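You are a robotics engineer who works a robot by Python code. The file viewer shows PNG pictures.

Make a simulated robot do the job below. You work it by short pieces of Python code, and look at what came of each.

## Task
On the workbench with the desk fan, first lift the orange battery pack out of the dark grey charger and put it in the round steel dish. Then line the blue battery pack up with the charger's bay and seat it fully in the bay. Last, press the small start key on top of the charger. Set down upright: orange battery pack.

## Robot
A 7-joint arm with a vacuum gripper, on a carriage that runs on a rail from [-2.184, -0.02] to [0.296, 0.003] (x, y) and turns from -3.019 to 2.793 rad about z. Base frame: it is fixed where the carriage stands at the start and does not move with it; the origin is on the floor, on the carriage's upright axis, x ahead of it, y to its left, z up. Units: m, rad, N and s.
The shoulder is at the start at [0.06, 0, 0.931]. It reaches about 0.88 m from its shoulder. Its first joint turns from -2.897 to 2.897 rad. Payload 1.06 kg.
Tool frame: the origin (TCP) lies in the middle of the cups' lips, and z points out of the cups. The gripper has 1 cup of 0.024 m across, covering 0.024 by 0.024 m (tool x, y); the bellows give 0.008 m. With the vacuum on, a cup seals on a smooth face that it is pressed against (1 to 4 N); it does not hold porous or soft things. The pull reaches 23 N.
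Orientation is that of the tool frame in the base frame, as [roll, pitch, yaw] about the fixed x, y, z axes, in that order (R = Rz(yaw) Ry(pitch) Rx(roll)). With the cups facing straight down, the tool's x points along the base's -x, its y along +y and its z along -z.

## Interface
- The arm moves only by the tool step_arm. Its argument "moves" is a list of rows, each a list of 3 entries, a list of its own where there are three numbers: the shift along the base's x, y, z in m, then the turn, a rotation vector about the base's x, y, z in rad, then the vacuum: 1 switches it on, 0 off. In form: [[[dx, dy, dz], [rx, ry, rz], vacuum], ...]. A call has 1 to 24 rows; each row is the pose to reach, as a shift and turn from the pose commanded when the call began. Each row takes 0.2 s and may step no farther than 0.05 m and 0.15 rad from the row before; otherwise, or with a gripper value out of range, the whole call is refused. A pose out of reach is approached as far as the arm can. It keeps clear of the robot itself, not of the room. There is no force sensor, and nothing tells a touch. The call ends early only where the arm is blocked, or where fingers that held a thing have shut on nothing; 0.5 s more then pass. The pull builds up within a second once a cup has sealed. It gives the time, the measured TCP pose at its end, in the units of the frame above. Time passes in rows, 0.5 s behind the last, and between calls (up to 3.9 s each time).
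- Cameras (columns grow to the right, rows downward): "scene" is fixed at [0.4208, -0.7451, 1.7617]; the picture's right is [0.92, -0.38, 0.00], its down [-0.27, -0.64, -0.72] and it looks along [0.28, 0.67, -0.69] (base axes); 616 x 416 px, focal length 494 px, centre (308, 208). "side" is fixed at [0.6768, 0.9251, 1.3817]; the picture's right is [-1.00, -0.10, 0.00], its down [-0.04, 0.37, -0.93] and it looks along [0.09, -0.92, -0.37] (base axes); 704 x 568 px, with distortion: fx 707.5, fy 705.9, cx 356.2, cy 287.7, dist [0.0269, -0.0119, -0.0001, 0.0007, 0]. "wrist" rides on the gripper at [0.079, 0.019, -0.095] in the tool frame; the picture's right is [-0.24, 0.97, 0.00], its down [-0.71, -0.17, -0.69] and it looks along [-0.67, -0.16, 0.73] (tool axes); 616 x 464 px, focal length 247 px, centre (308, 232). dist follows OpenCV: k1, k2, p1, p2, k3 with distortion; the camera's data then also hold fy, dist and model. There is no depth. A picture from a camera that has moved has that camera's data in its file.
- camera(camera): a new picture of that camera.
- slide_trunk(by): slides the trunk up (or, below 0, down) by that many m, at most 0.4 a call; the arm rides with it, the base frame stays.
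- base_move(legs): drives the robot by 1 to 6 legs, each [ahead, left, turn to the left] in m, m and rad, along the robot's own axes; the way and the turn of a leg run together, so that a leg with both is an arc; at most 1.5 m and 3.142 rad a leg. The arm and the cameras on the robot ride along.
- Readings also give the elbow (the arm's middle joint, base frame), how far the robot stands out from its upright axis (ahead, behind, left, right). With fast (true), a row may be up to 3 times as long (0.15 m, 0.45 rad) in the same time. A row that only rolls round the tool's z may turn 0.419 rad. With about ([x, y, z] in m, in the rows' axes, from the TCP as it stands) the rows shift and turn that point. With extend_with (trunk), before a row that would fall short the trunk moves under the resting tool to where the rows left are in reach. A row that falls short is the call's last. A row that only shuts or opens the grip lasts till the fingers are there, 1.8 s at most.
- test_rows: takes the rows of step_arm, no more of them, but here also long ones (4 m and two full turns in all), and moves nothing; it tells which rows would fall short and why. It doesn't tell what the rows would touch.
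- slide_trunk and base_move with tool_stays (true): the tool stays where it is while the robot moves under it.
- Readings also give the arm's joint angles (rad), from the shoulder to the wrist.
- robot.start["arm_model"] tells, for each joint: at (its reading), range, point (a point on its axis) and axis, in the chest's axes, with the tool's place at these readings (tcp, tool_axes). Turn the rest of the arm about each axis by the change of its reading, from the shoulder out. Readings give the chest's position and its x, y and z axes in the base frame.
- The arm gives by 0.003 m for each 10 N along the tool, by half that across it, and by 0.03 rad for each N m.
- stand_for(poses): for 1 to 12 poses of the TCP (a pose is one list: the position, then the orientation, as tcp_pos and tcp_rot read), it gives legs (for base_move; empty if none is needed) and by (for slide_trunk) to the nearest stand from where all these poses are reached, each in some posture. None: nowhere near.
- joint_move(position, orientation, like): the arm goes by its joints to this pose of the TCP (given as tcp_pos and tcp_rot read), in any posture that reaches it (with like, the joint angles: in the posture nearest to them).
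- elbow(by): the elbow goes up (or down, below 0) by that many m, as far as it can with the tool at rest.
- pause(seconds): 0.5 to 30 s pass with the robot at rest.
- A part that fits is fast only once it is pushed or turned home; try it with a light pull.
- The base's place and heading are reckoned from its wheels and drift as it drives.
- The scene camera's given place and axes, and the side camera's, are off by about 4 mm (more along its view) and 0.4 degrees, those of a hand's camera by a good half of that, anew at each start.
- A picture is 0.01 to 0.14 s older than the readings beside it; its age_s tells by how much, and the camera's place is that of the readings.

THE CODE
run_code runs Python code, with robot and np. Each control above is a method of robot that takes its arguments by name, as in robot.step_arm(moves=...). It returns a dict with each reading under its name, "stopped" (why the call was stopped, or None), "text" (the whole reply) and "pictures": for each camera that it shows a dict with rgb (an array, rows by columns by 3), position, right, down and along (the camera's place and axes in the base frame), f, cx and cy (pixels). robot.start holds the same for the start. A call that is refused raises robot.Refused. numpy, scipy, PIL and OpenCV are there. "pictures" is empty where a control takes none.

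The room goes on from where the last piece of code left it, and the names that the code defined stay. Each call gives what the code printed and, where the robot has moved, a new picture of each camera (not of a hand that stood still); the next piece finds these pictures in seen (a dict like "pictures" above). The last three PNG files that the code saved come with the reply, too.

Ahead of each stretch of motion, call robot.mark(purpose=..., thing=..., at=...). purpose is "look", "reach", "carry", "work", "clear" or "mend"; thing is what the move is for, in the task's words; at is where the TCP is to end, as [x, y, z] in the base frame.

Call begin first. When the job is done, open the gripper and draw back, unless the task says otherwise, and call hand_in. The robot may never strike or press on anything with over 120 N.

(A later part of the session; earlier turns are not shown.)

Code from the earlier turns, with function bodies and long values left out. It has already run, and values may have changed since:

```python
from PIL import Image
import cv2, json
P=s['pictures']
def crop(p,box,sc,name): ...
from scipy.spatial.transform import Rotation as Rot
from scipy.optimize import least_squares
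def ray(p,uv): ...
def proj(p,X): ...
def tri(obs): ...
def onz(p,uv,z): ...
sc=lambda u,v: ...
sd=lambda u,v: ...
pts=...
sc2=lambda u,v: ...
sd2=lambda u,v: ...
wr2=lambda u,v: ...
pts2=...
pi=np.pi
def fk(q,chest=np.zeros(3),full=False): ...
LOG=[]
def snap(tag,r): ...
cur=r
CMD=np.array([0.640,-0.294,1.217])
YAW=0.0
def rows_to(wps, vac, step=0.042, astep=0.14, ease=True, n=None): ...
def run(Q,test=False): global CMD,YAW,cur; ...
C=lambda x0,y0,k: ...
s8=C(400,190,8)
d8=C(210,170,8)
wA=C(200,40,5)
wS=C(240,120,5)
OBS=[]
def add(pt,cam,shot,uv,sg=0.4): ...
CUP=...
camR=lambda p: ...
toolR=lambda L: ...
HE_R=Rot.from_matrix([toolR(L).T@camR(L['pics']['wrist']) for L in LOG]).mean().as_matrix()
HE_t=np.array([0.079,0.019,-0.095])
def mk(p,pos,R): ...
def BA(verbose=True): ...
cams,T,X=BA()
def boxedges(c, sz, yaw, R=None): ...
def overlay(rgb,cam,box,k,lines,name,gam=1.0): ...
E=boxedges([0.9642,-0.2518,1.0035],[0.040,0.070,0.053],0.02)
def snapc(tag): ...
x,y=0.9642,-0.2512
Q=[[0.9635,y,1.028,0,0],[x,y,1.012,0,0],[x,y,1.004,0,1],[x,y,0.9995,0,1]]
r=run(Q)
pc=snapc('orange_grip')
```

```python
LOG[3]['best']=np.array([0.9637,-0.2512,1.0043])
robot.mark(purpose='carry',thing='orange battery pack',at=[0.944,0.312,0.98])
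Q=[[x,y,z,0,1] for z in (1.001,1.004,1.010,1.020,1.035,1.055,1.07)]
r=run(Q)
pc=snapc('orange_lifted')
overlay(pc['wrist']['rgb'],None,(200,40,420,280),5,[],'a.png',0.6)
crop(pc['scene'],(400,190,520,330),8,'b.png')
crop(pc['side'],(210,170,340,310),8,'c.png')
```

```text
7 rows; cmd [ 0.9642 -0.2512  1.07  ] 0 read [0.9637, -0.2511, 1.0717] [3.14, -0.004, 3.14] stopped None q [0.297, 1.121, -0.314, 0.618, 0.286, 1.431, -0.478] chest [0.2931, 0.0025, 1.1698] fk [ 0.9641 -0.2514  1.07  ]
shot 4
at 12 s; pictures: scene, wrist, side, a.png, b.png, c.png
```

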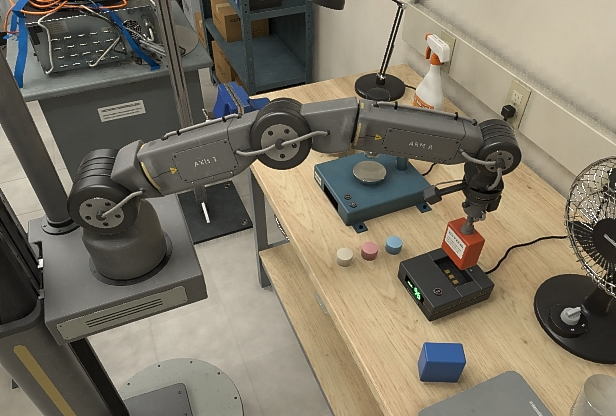

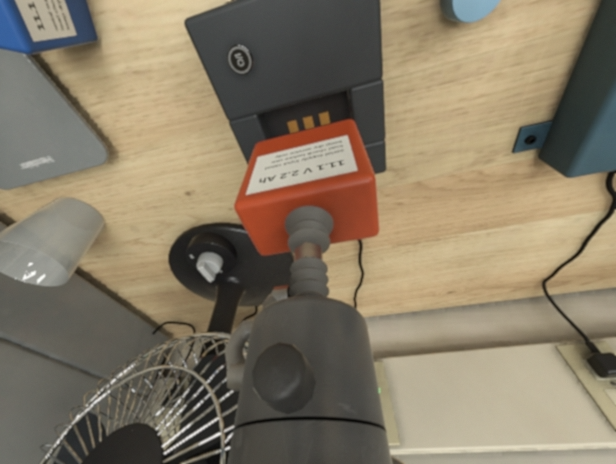

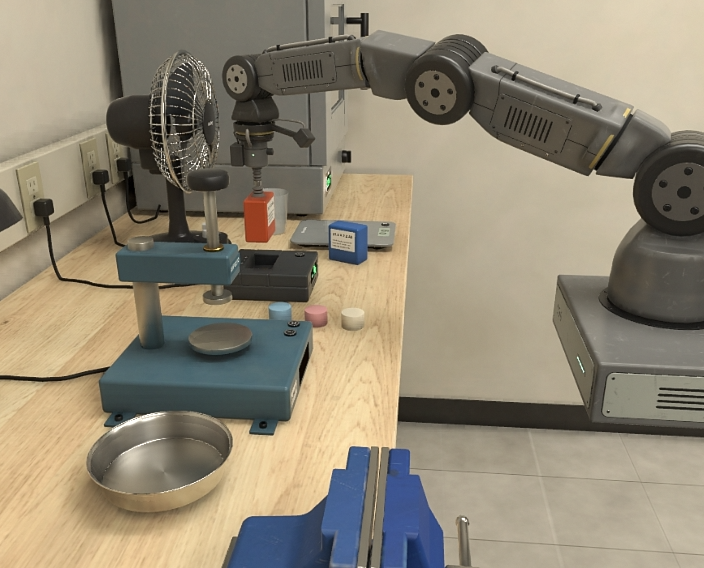

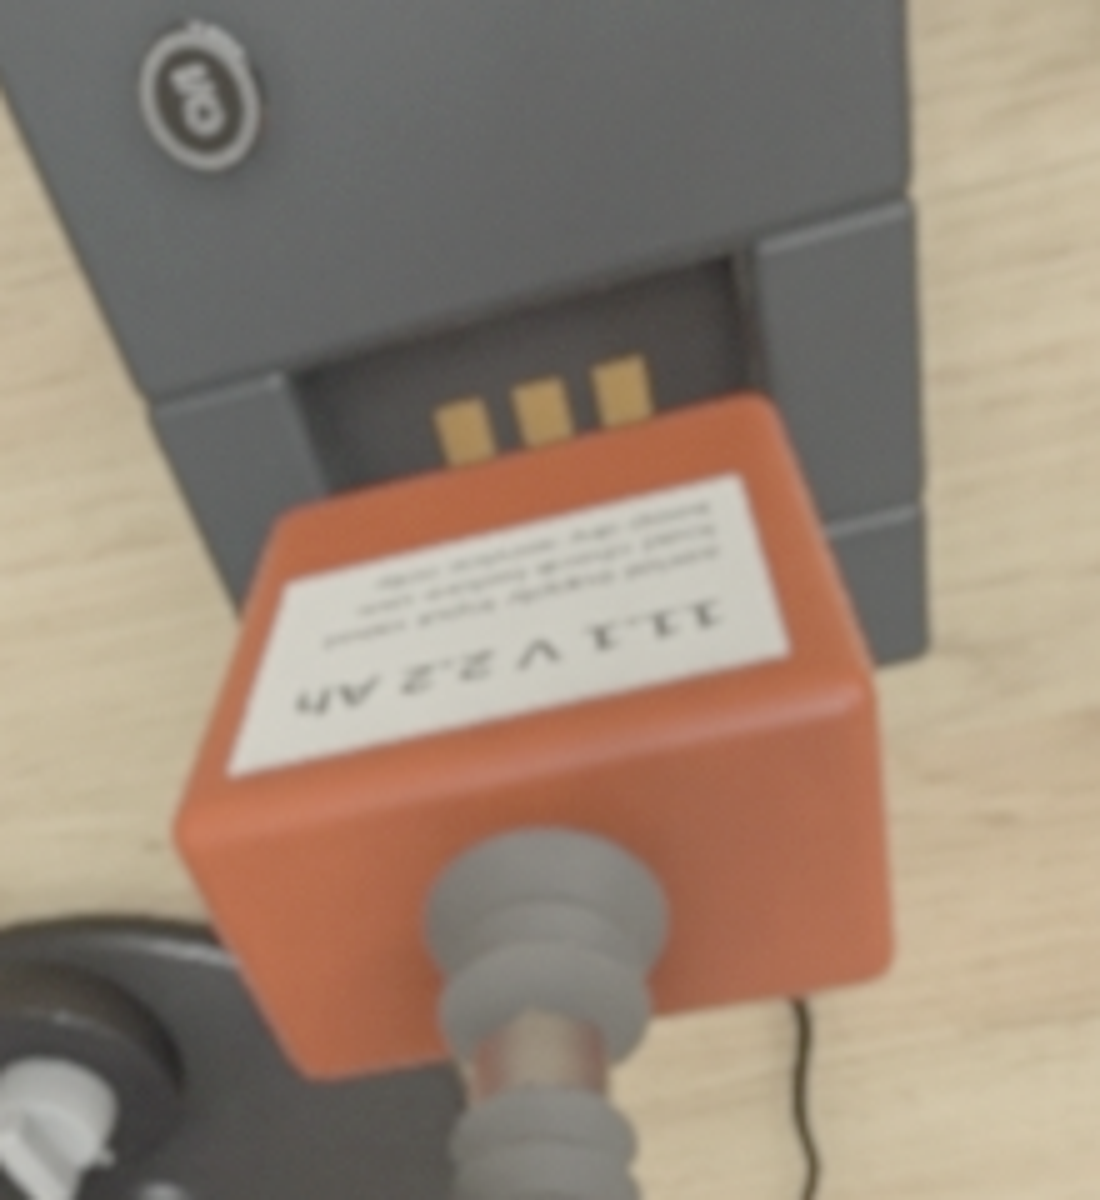

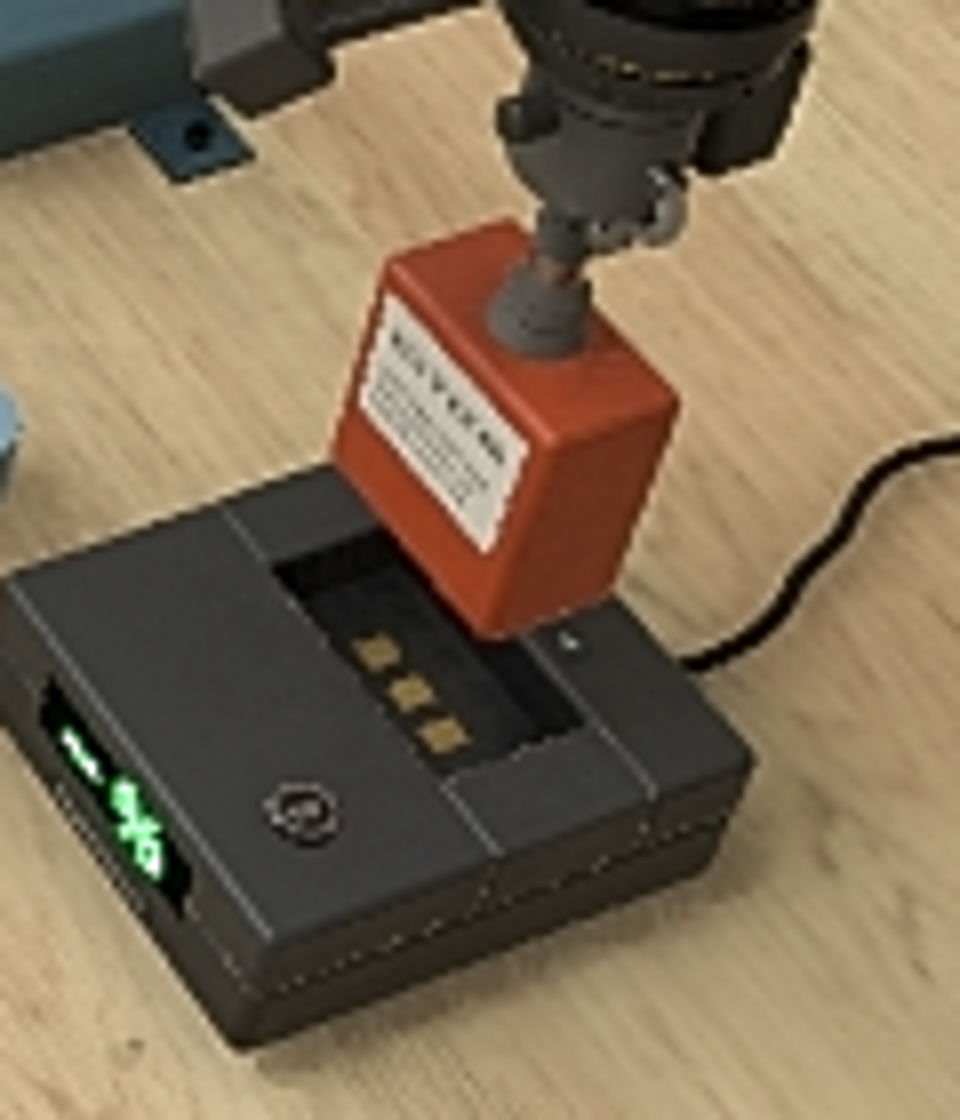

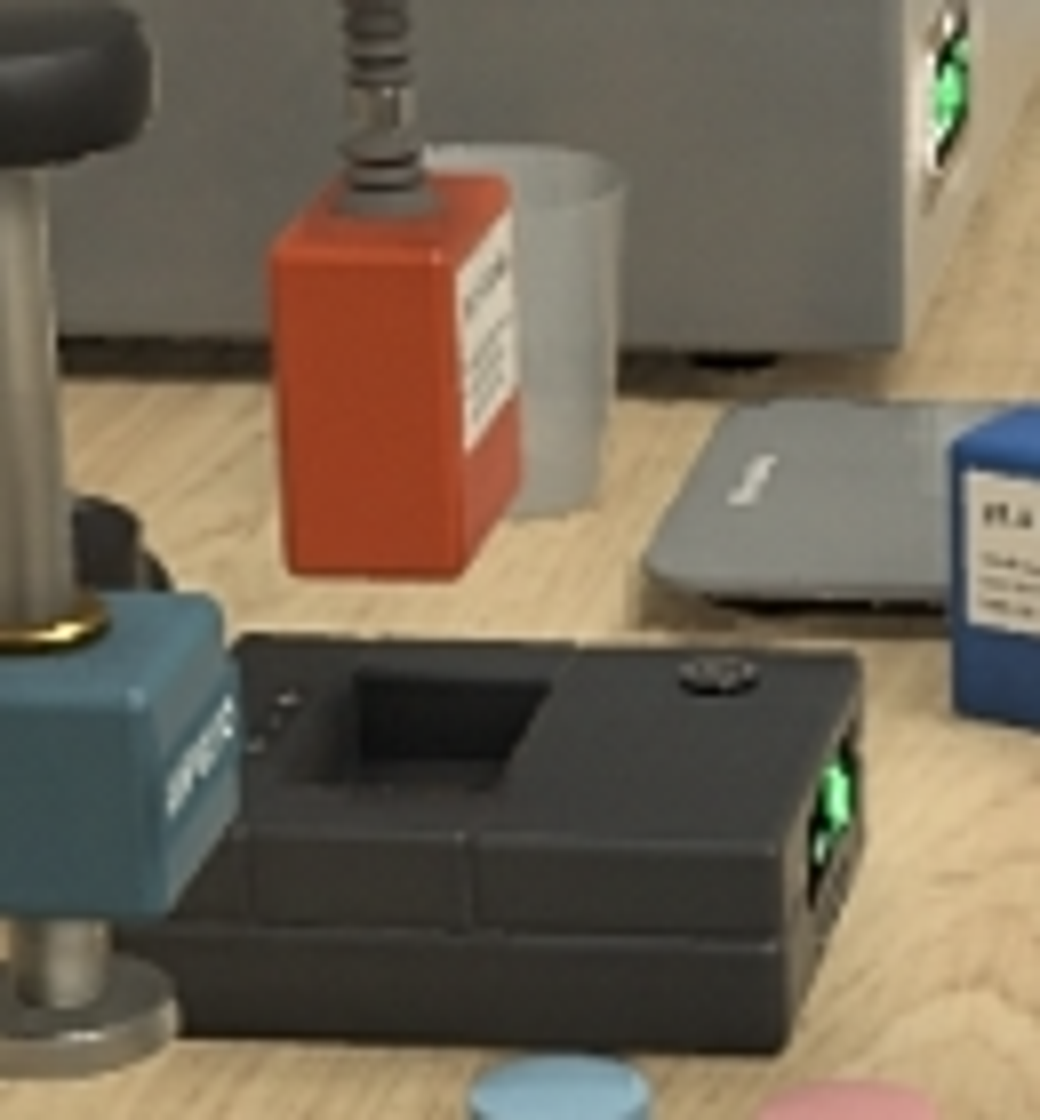

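```python
S,D=cams['scene'],cams['side']
print('pack top -+',tri([(S,s8(388,264)),(D,d8(444,257))]),'bot',tri([(S,s8(331,463)),(D,d8(460,579))]))
print('press arm',tri([(S,sc2(352,291)),(D,(230.5,256))]),tri([(S,sc2(396,346)),(D,(237.5,244.5))]))
print('press base',tri([(S,sc2(124,481)),(D,sd2(870,393))]),tri([(S,sc2(290,718)),(D,sd2(968,126))]))
# dish circles
def circfit(obs,x0):
    def res(x):
        return [ (np.linalg.norm(onz(c,uv,x[2])[:2]-x[:2])-x[3])*1000 for c,uv in obs]
    so=least_squares(res,x0,x_scale=0.01);return so.x,np.round(so.fun,1)
rim=[(D,sd2(*p)) for p in [(67,692),(651,605),(430,484),(290,819),(520,762),(160,558),(130,787),(590,520)]]+[(S,sc2(*p)) for p in [(84,305),(205,235),(225,391),(130,368),(300,258),(120,256),(310,370)]]
print('rim',circfit(rim,[0.946,0.313,0.94,0.08]))
fl=[(D,sd2(*p)) for p in [(128,755),(200,658),(300,609),(420,592),(540,612),(612,675)]]+[(S,sc2(*p)) for p in [(108,335),(160,294),(215,285),(280,298),(320,330)]]
print('floor',circfit(fl,[0.946,0.313,0.91,0.065]))
crop(P['scene'],(280,0,460,130),6,'a.png')
crop(P['side'],(0,150,120,270),6,'b.png')
print('lamp',tri([(S,(330,6)),(D,(20,218))]))
for z in (1.15,1.2,1.25,1.3,1.35): print(z,onz(D,(23,218),z),onz(S,(330,9),z),onz(S,(313,0),z),onz(S,(345,2),z))
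print('vise',tri([(S,(242,105)),(D,(378,447))]))
```

```text
pack top -+ (array([ 0.9455, -0.2199,  1.0696]), [0.0003, 0.0003]) bot (array([ 0.9453, -0.2205,  0.9973]), [0.0007, 0.0007])
press arm (array([0.9171, 0.1093, 1.0894]), [0.0009, 0.0009]) (array([0.9184, 0.0645, 1.0886]), [0.0008, 0.0008])
press base (array([0.8347, 0.1827, 0.9459]), [0.0006, 0.0006]) (array([ 0.8359, -0.0114,  0.9472]), [0.0, 0.0])
rim (array([0.947 , 0.3118, 0.94  , 0.0756]), array([-0.8, -0.6, -0. ,  0.1, -0.5,  0.8,  0.1, -0.7, -0. ,  1.2,  1.3,
       -0.7, -1.8,  1.2,  0.5]))
floor (array([0.9483, 0.3128, 0.9119, 0.0639]), array([-1.7, -0.5,  0.4, -0.9, -0.4,  1.3, -0.4, -0.9,  0.6,  1.4,  1. ]))
lamp (array([0.9812, 0.4429, 1.239 ]), [0.0073, 0.0073])
1.15 [1.1404 0.1734 1.15  ] [1.0787 0.6404 1.15  ] [1.0582 0.726  1.15  ] [1.1458 0.673  1.15  ]
1.2 [1.0407 0.3352 1.2   ] [1.0252 0.5274 1.2   ] [1.0064 0.606  1.2   ] [1.0868 0.5573 1.2   ]
1.25 [0.941 0.497 1.25 ] [0.9718 0.4144 1.25  ] [0.9546 0.486  1.25  ] [1.0278 0.4416 1.25  ]
1.3 [0.8413 0.6588 1.3   ] [0.9183 0.3014 1.3   ] [0.9028 0.3659 1.3   ] [0.9689 0.3259 1.3   ]
1.35 [0.7416 0.8206 1.35  ] [0.8648 0.1884 1.35  ] [0.851  0.2459 1.35  ] [0.9099 0.2103 1.35  ]
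vise (array([0.7114, 0.4105, 1.0269]), [0.0022, 0.0022])
at 12 s; pictures: a.png, b.png
```

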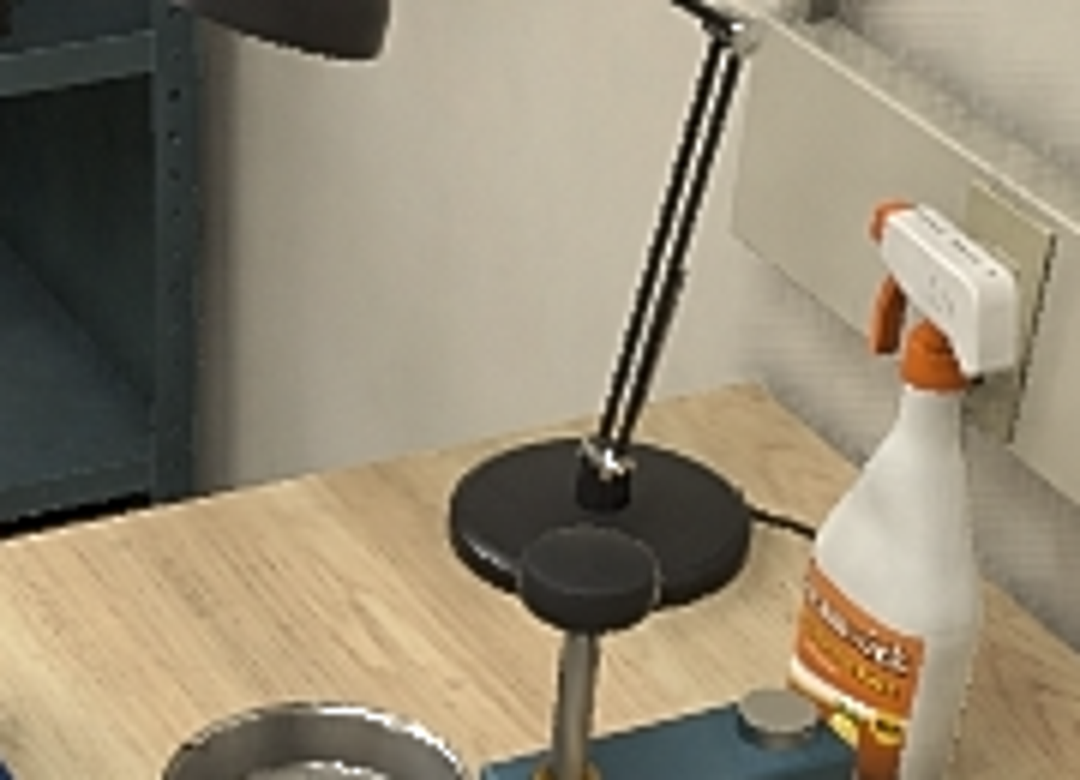

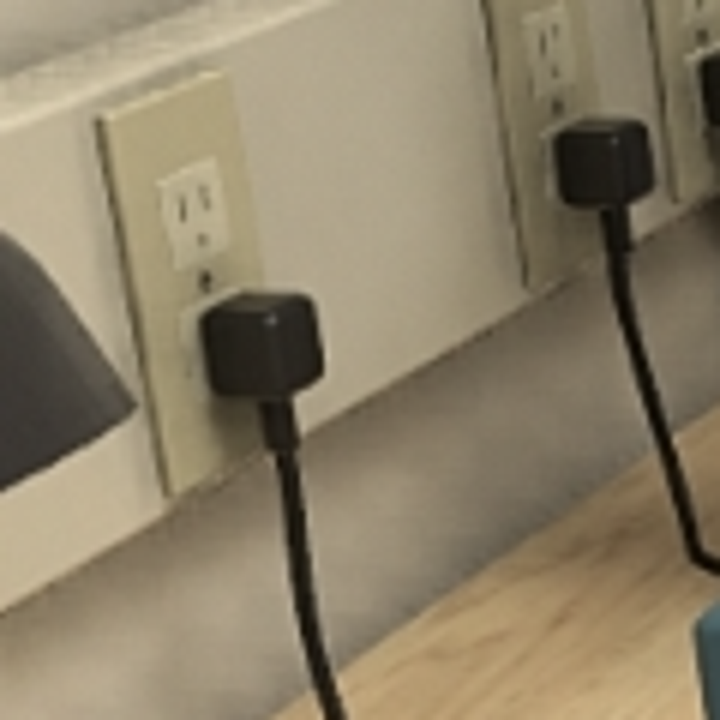

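```python
robot.mark(purpose='carry',thing='orange battery pack',at=[0.944,0.310,0.983])
Q=rows_to([[0.865,-0.09,1.075,0],[0.81,0.09,1.075,0],[0.86,0.245,1.06,0],[0.944,0.310,1.025,0]],1,step=0.04)
print(np.array(Q))
run(Q,test=True)
r=run(Q)
pc=snapc('above_dish')
crop(pc['wrist'],(140,20,480,300),3,'a.png')
crop(pc['scene'],(280,0,440,170),6,'b.png')
crop(pc['side'],(0,150,330,530),3,'c.png')
```

```text
[[ 0.9511 -0.2344  1.0708  0.      1.    ]
 [ 0.9283 -0.2032  1.0723  0.      1.    ]
 [ 0.907  -0.1709  1.0735  0.      1.    ]
 [ 0.8876 -0.1374  1.0745  0.      1.    ]
 [ 0.8705 -0.1027  1.075   0.      1.    ]
 [ 0.8553 -0.067   1.075   0.      1.    ]
 [ 0.8402 -0.0314  1.075   0.      1.    ]
 [ 0.8266  0.0049  1.075   0.      1.    ]
 [ 0.8159  0.0421  1.075   0.      1.    ]
 [ 0.8103  0.0803  1.075   0.      1.    ]
 [ 0.8123  0.1189  1.0744  0.      1.    ]
 [ 0.8208  0.1566  1.072   0.      1.    ]
 [ 0.8336  0.1929  1.0682  0.      1.    ]
 [ 0.8499  0.2277  1.0632  0.      1.    ]
 [ 0.8708  0.2593  1.0561  0.      1.    ]
 [ 0.8985  0.2838  1.0447  0.      1.    ]
 [ 0.9294  0.3028  1.0313  0.      1.    ]
 [ 0.944   0.31    1.025   0.      1.    ]]
18 every row is in reach
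18 rows; cmd [0.944 0.31  1.025] 0.0 read [0.9444, 0.3092, 1.0247] [3.138, -0.002, 3.14] stopped None q [-0.553, 1.173, -0.229, 0.641, 0.22, 1.344, 0.414] chest [0.2923, 0.0027, 1.1706] fk [0.9424 0.3104 1.0243]
shot 5
at 16 s; pictures: scene, wrist, side, a.png, b.png, c.png
```

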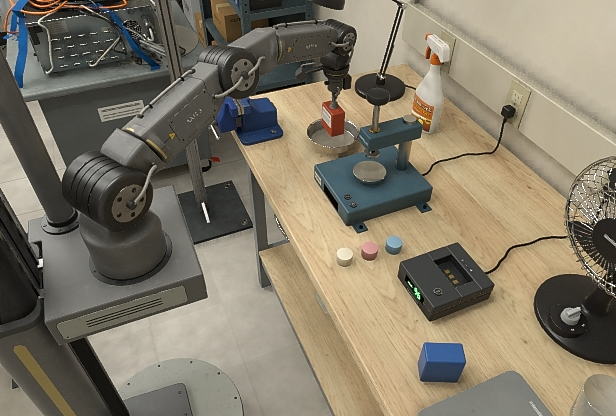

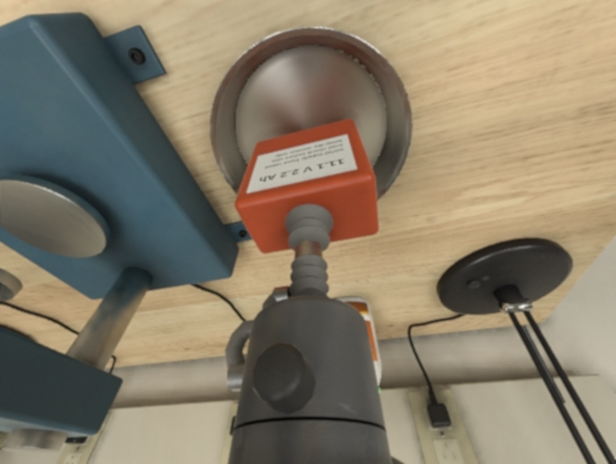

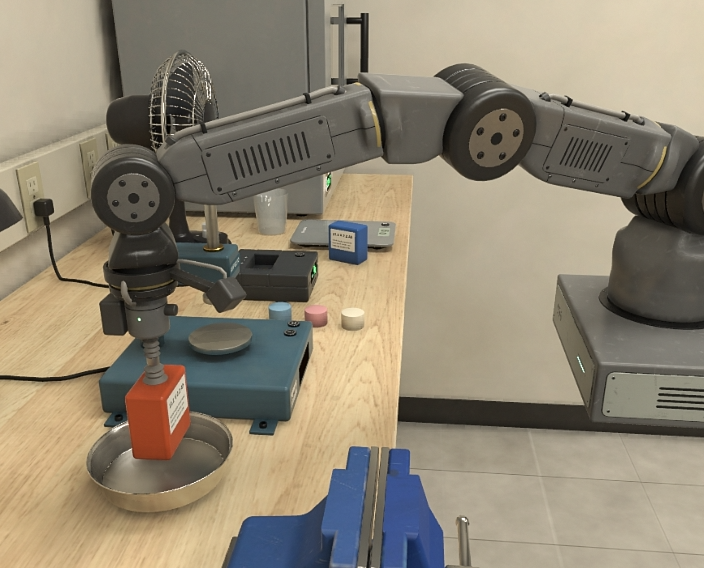

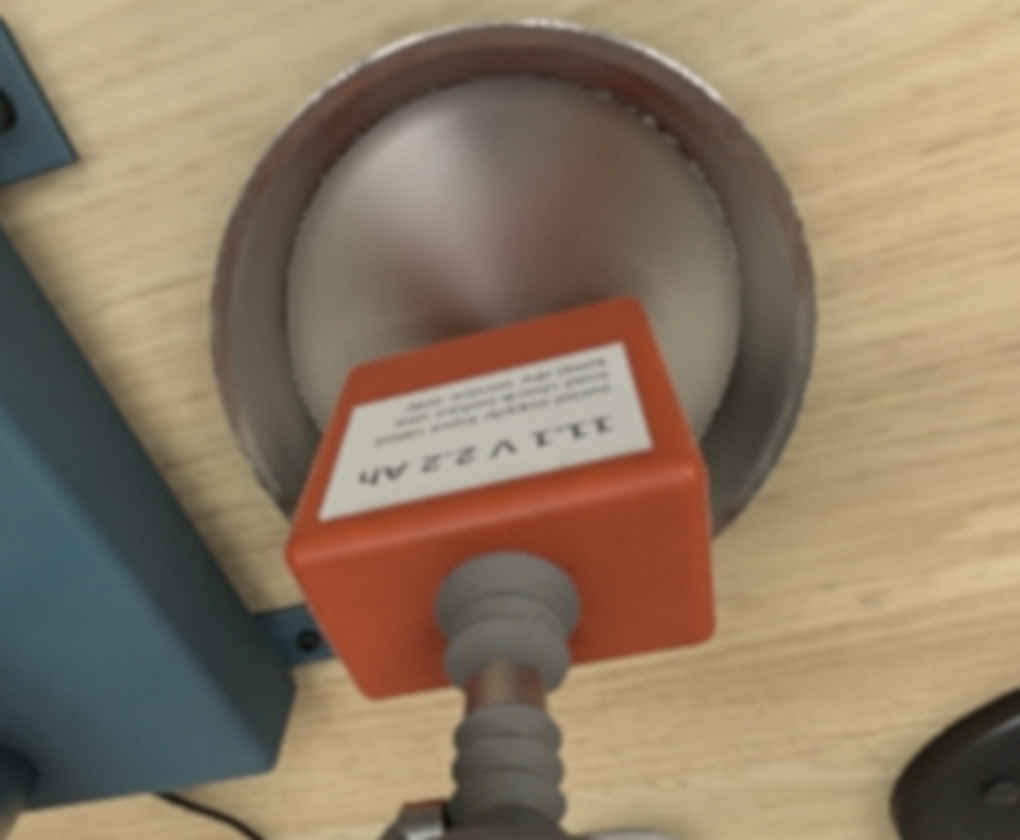

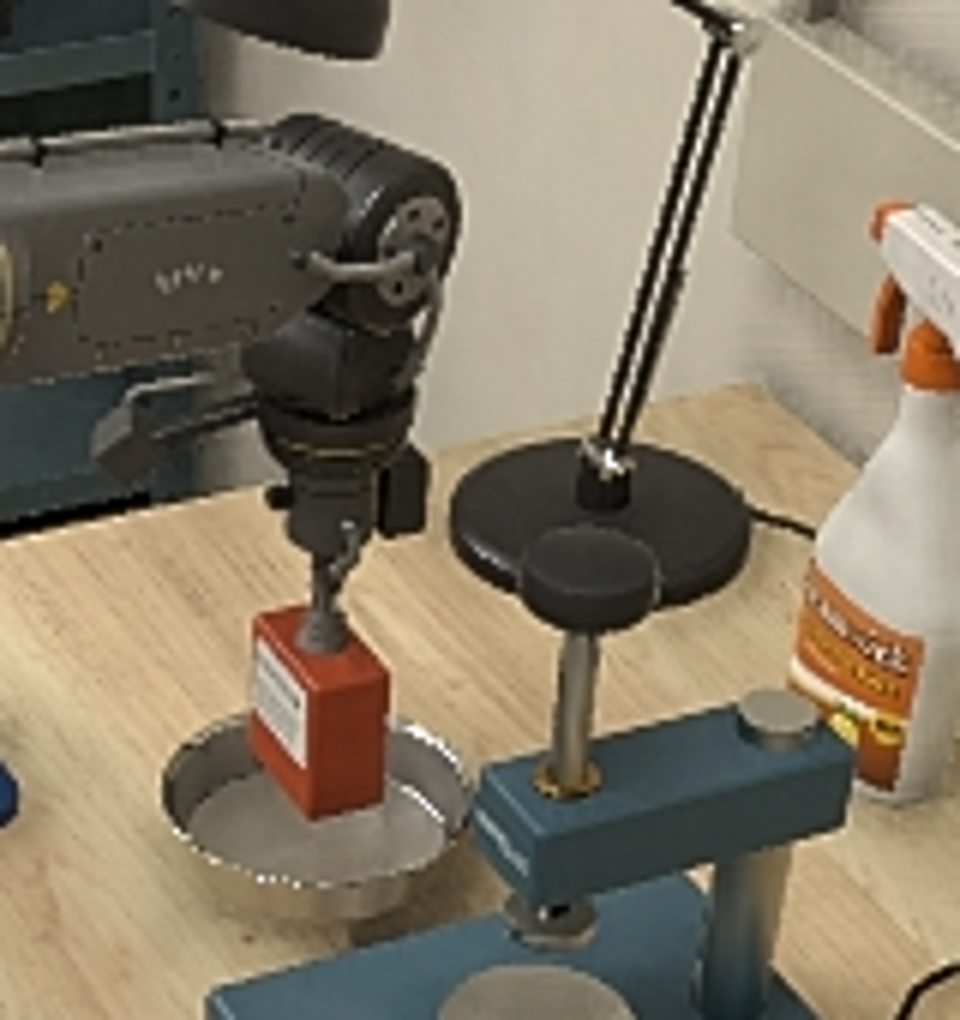

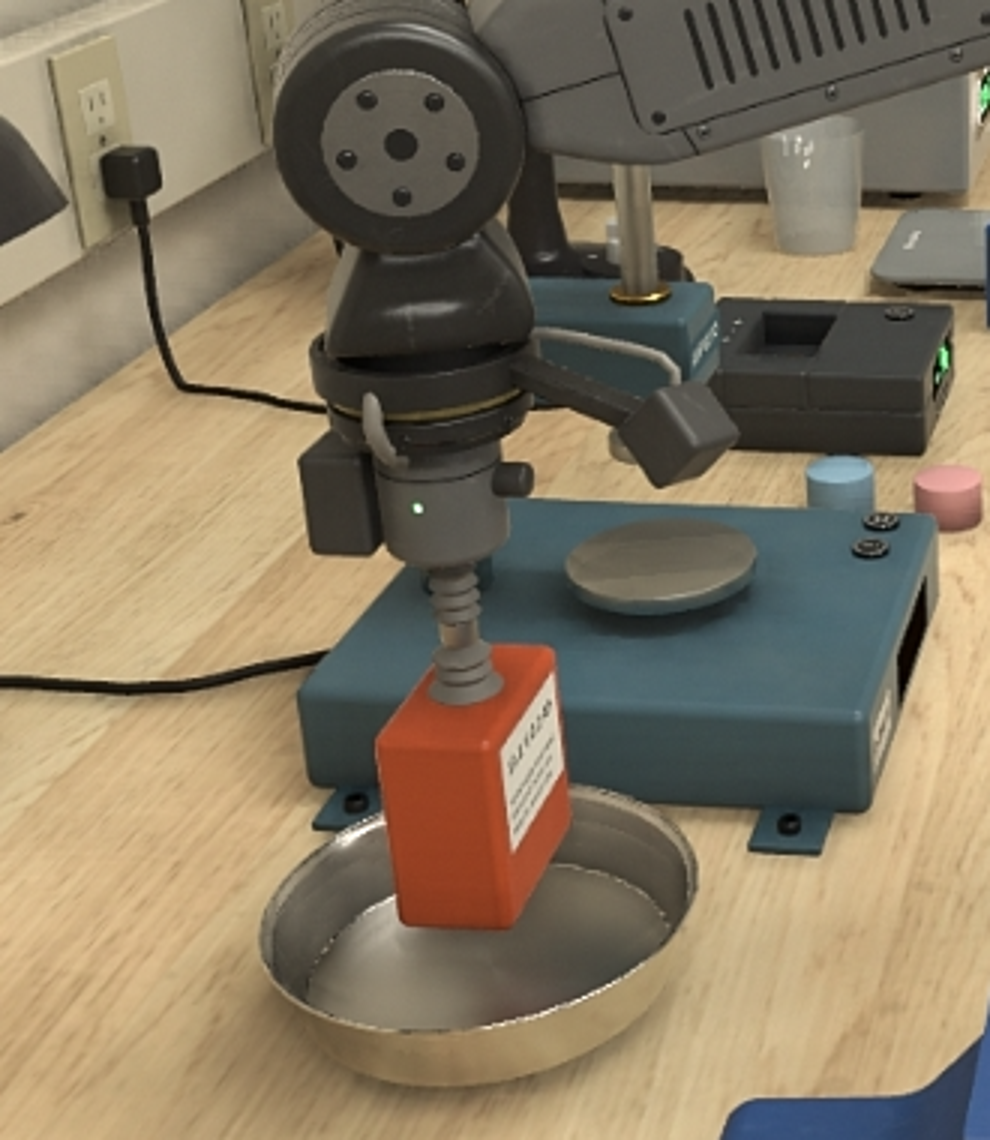

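```python
def wcam(t,rot):
    R=Rot.from_euler('xyz',rot).as_matrix();he=cams['he']
    return mk(P['wrist'],np.array(t)+R@he['position'],R@camR(he))
Wc=wcam([0.9436,0.3099,1.0246],cur['tcp_rot'])
w3=C(140,20,3);d3=C(0,150,3)
print('centre',tri([(Wc,w3(490,300)),(D,sd2(378,730))]),tri([(Wc,w3(490,300)),(D,sd2(378,730)),(S,sc2(216,348))]))
fl2=fl+[(Wc,w3(*p)) for p in [(287,300),(330,170),(420,97),(520,75),(620,106),(700,182),(740,300),(715,420),(308,410)]]
print('floor',circfit(fl2,[0.946,0.313,0.91,0.065]))
def ony(p,uv,y):
    o,d=ray(p,uv);return o+d*(y-o[1])/d[1]
print(ony(D,d3(435,742),0.3445),ony(D,d3(455,927),0.3445),ony(D,d3(466,684),0.310))
print('bolt',tri([(Wc,(137,56)),(D,d3(789,822))]),'tab corner',tri([(Wc,w3(77,159)),(D,d3(822,849))]))
```

```text
centre (array([0.9398, 0.31  , 0.9072]), [0.0076, 0.0076]) (array([0.9419, 0.3107, 0.9107]), [0.0108, 0.0049, 0.0066])
floor (array([0.9479, 0.3122, 0.9119, 0.0639]), array([-1.1, -0.4,  0.2, -1.4, -1.1,  0.8, -0.3, -0.4,  1.3,  2. ,  1.4,
       -0.1,  1.1,  1. ,  1. , -0.3, -1.3, -1.4, -0.6, -0.4]))
[0.9431 0.3445 1.0229] [0.9442 0.3445 0.9506] [0.9453 0.31   1.0252]
bolt (array([0.8621, 0.2068, 0.9089]), [0.0, 0.0]) tab corner (array([0.8634, 0.2071, 0.8932]), [0.0141, 0.0141])
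at 16 s; pictures: none, as the robot has not moved
```

```python
robot.mark(purpose='carry',thing='orange battery pack',at=[0.945,0.311,0.982])
Q=[[0.945,0.311,z,0,1] for z in (1.010,0.997,0.990,0.9855,0.982)]
r=run(Q)
pc=snapc('in_dish')
crop(pc['wrist'],(140,20,480,300),3,'a.png')
crop(pc['side'],(70,350,250,530),5,'c.png')
```

```text
5 rows; cmd [0.945 0.311 0.982] 0 read [0.9453, 0.311, 0.9903] [3.139, 0.004, 3.14] stopped None q [-0.553, 1.225, -0.222, 0.644, 0.22, 1.283, 0.414] chest [0.2924, 0.0033, 1.1715] fk [0.9444 0.3133 0.9893]
shot 6
at 17 s; pictures: scene, wrist, side, a.png, c.png
```

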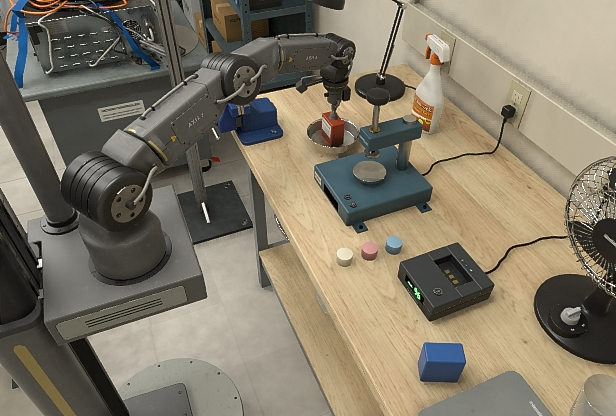

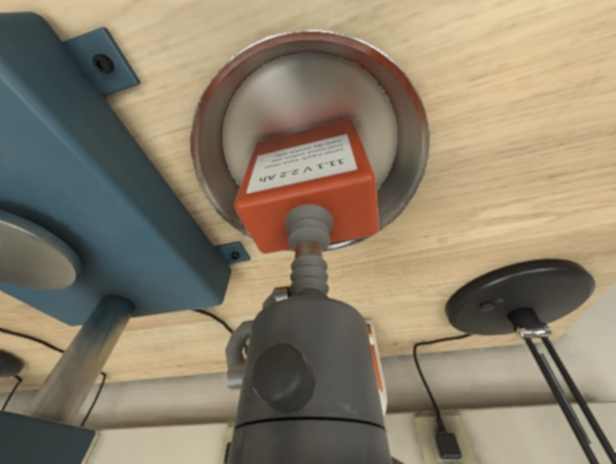

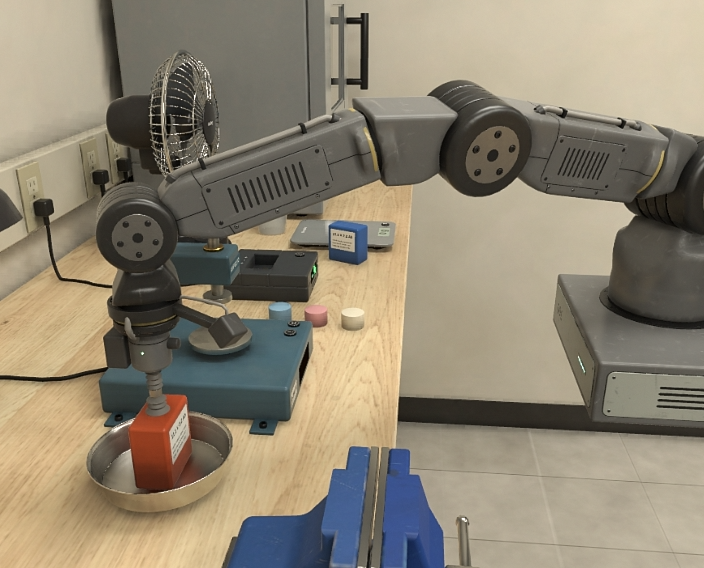

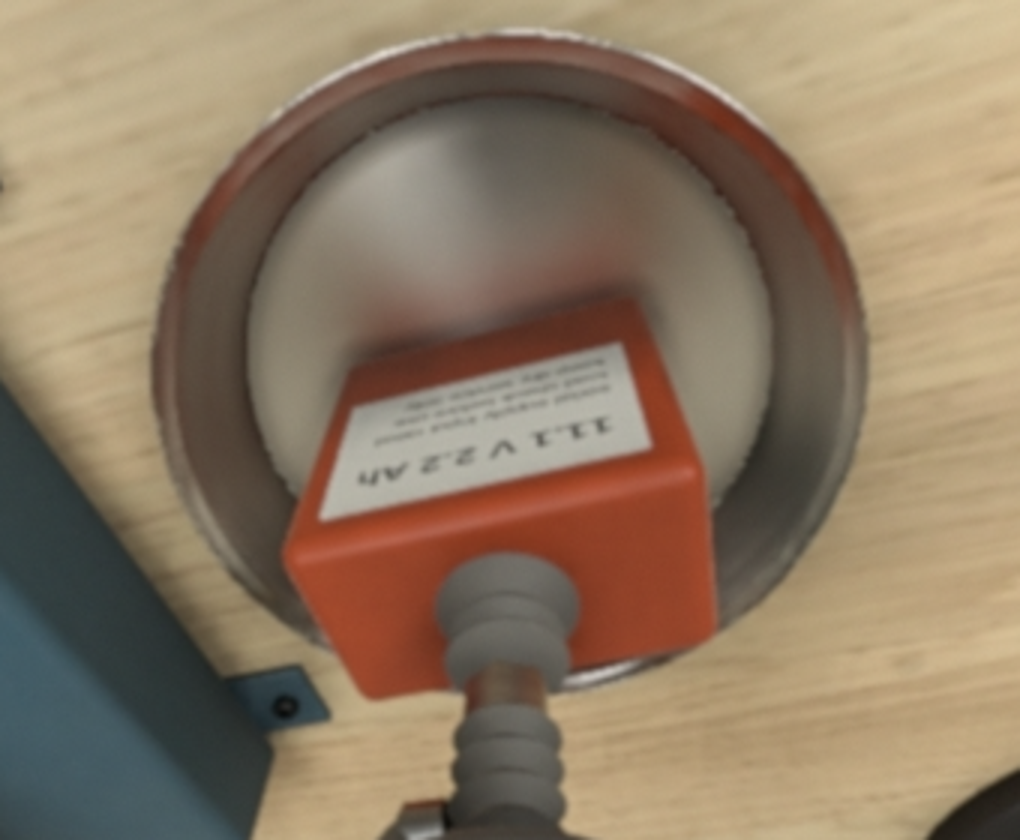

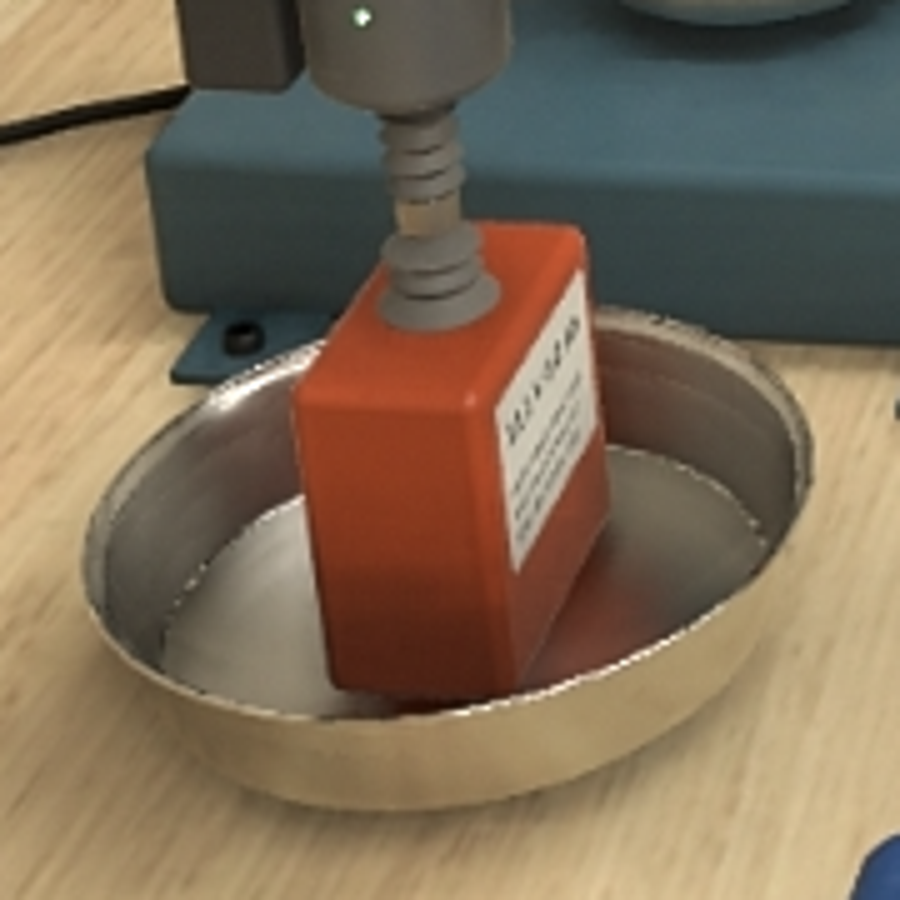

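```python
robot.mark(purpose='clear',thing='orange battery pack',at=[0.945,0.311,1.025])
Q=[[0.945,0.311,z,0,0] for z in (0.986,0.988,0.989,0.994,1.008,1.025)]
r=run(Q)
pc=snapc('released')
crop(pc['side'],(70,330,250,530),5,'c.png')
```

```text
6 rows; cmd [0.945 0.311 1.025] 0 read [0.9449, 0.3095, 1.0252] [3.139, 0.004, 3.14] stopped None q [-0.552, 1.168, -0.223, 0.649, 0.213, 1.335, 0.414] chest [0.2925, 0.0017, 1.17] fk [0.9431 0.3094 1.024 ]
shot 7
at 19 s; pictures: scene, wrist, side, c.png
```

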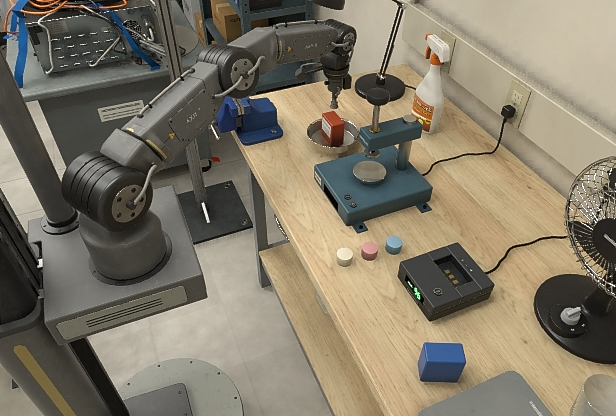

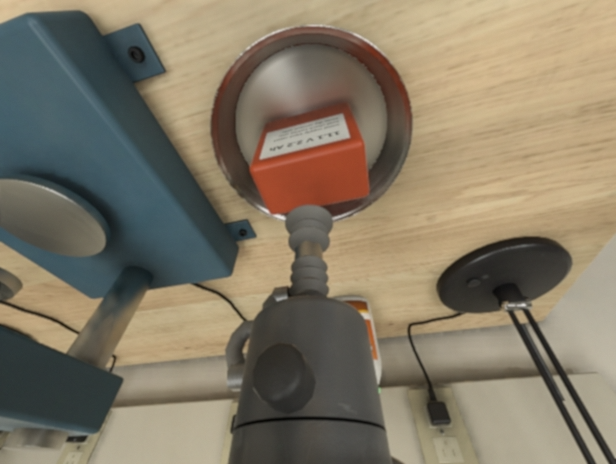

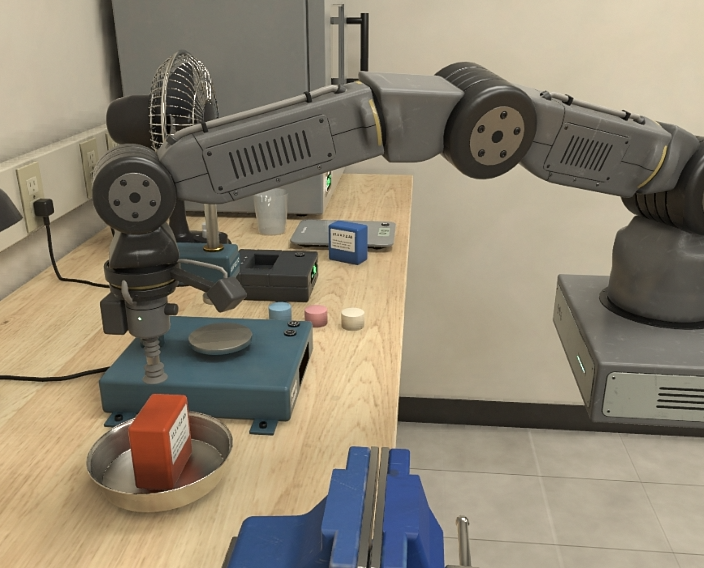

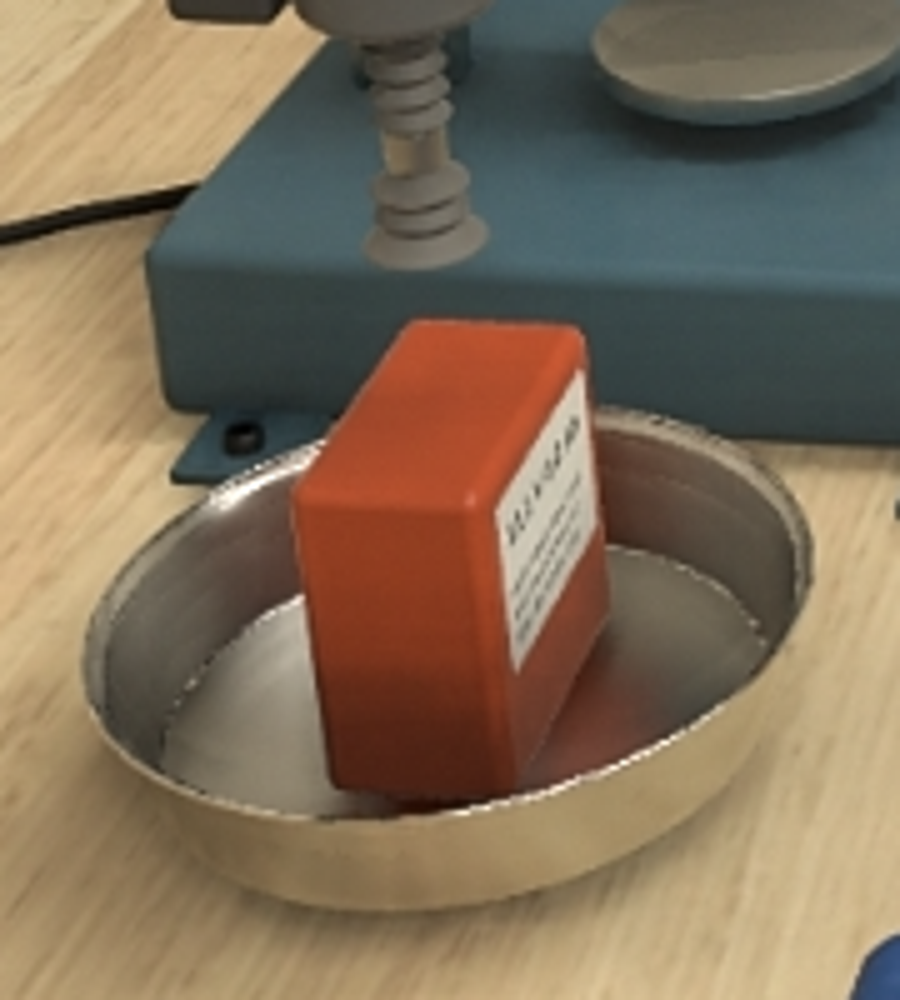

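```python
robot.mark(purpose='reach',thing='blue battery pack',at=[0.8273,-0.4157,0.975])
Q=rows_to([[0.86,0.245,1.05,0],[0.81,0.09,1.06,-0.2],[0.812,-0.2,1.06,-1.25],[0.8273,-0.4157,1.022,-1.99]],0,step=0.044,astep=0.145)
print(np.array(Q))
run(Q,test=True)
assert len(Q)<=24
r=run(Q)
pc=snapc('above_blue')
crop(pc['wrist'],(200,40,420,260),5,'a.png')
crop(pc['scene'],(390,270,510,400),8,'b.png')
crop(pc['side'],(290,160,410,280),8,'c.png')
```

```text
[[ 0.9243  0.3003  1.0314  0.      0.    ]
 [ 0.8889  0.2765  1.0421  0.      0.    ]
 [ 0.8599  0.2448  1.05   -0.      0.    ]
 [ 0.8394  0.2061  1.0544 -0.0233  0.    ]
 [ 0.8236  0.1652  1.0575 -0.0746  0.    ]
 [ 0.813   0.1226  1.0595 -0.1423  0.    ]
 [ 0.81    0.0788  1.06   -0.222   0.    ]
 [ 0.8101  0.0348  1.06   -0.3347  0.    ]
 [ 0.8102 -0.0077  1.06   -0.4772  0.    ]
 [ 0.8105 -0.0452  1.06   -0.6222  0.    ]
 [ 0.8107 -0.0801  1.06   -0.7671  0.    ]
 [ 0.811  -0.1144  1.06   -0.9121  0.    ]
 [ 0.8114 -0.1493  1.06   -1.057   0.    ]
 [ 0.8118 -0.1867  1.06   -1.202   0.    ]
 [ 0.8127 -0.2276  1.059  -1.3469  0.    ]
 [ 0.8147 -0.2694  1.0543 -1.4919  0.    ]
 [ 0.8178 -0.3115  1.0467 -1.6369  0.    ]
 [ 0.8214 -0.354   1.0371 -1.7818  0.    ]
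 [ 0.8255 -0.3966  1.0267 -1.9256  0.    ]
 [ 0.8273 -0.4157  1.022  -1.99    0.    ]]
20 every row is in reach
20 rows; cmd [ 0.8273 -0.4157  1.022 ] -1.99 read [0.826, -0.416, 1.0223] [-3.141, -0.001, 1.147] stopped None q [0.412, 1.089, -0.688, 0.979, 0.634, 1.255, 0.995] chest [0.2935, 0.0024, 1.1729] fk [ 0.8278 -0.4161  1.0238]
shot 8
at 23 s; pictures: scene, wrist, side, a.png, b.png, c.png
```

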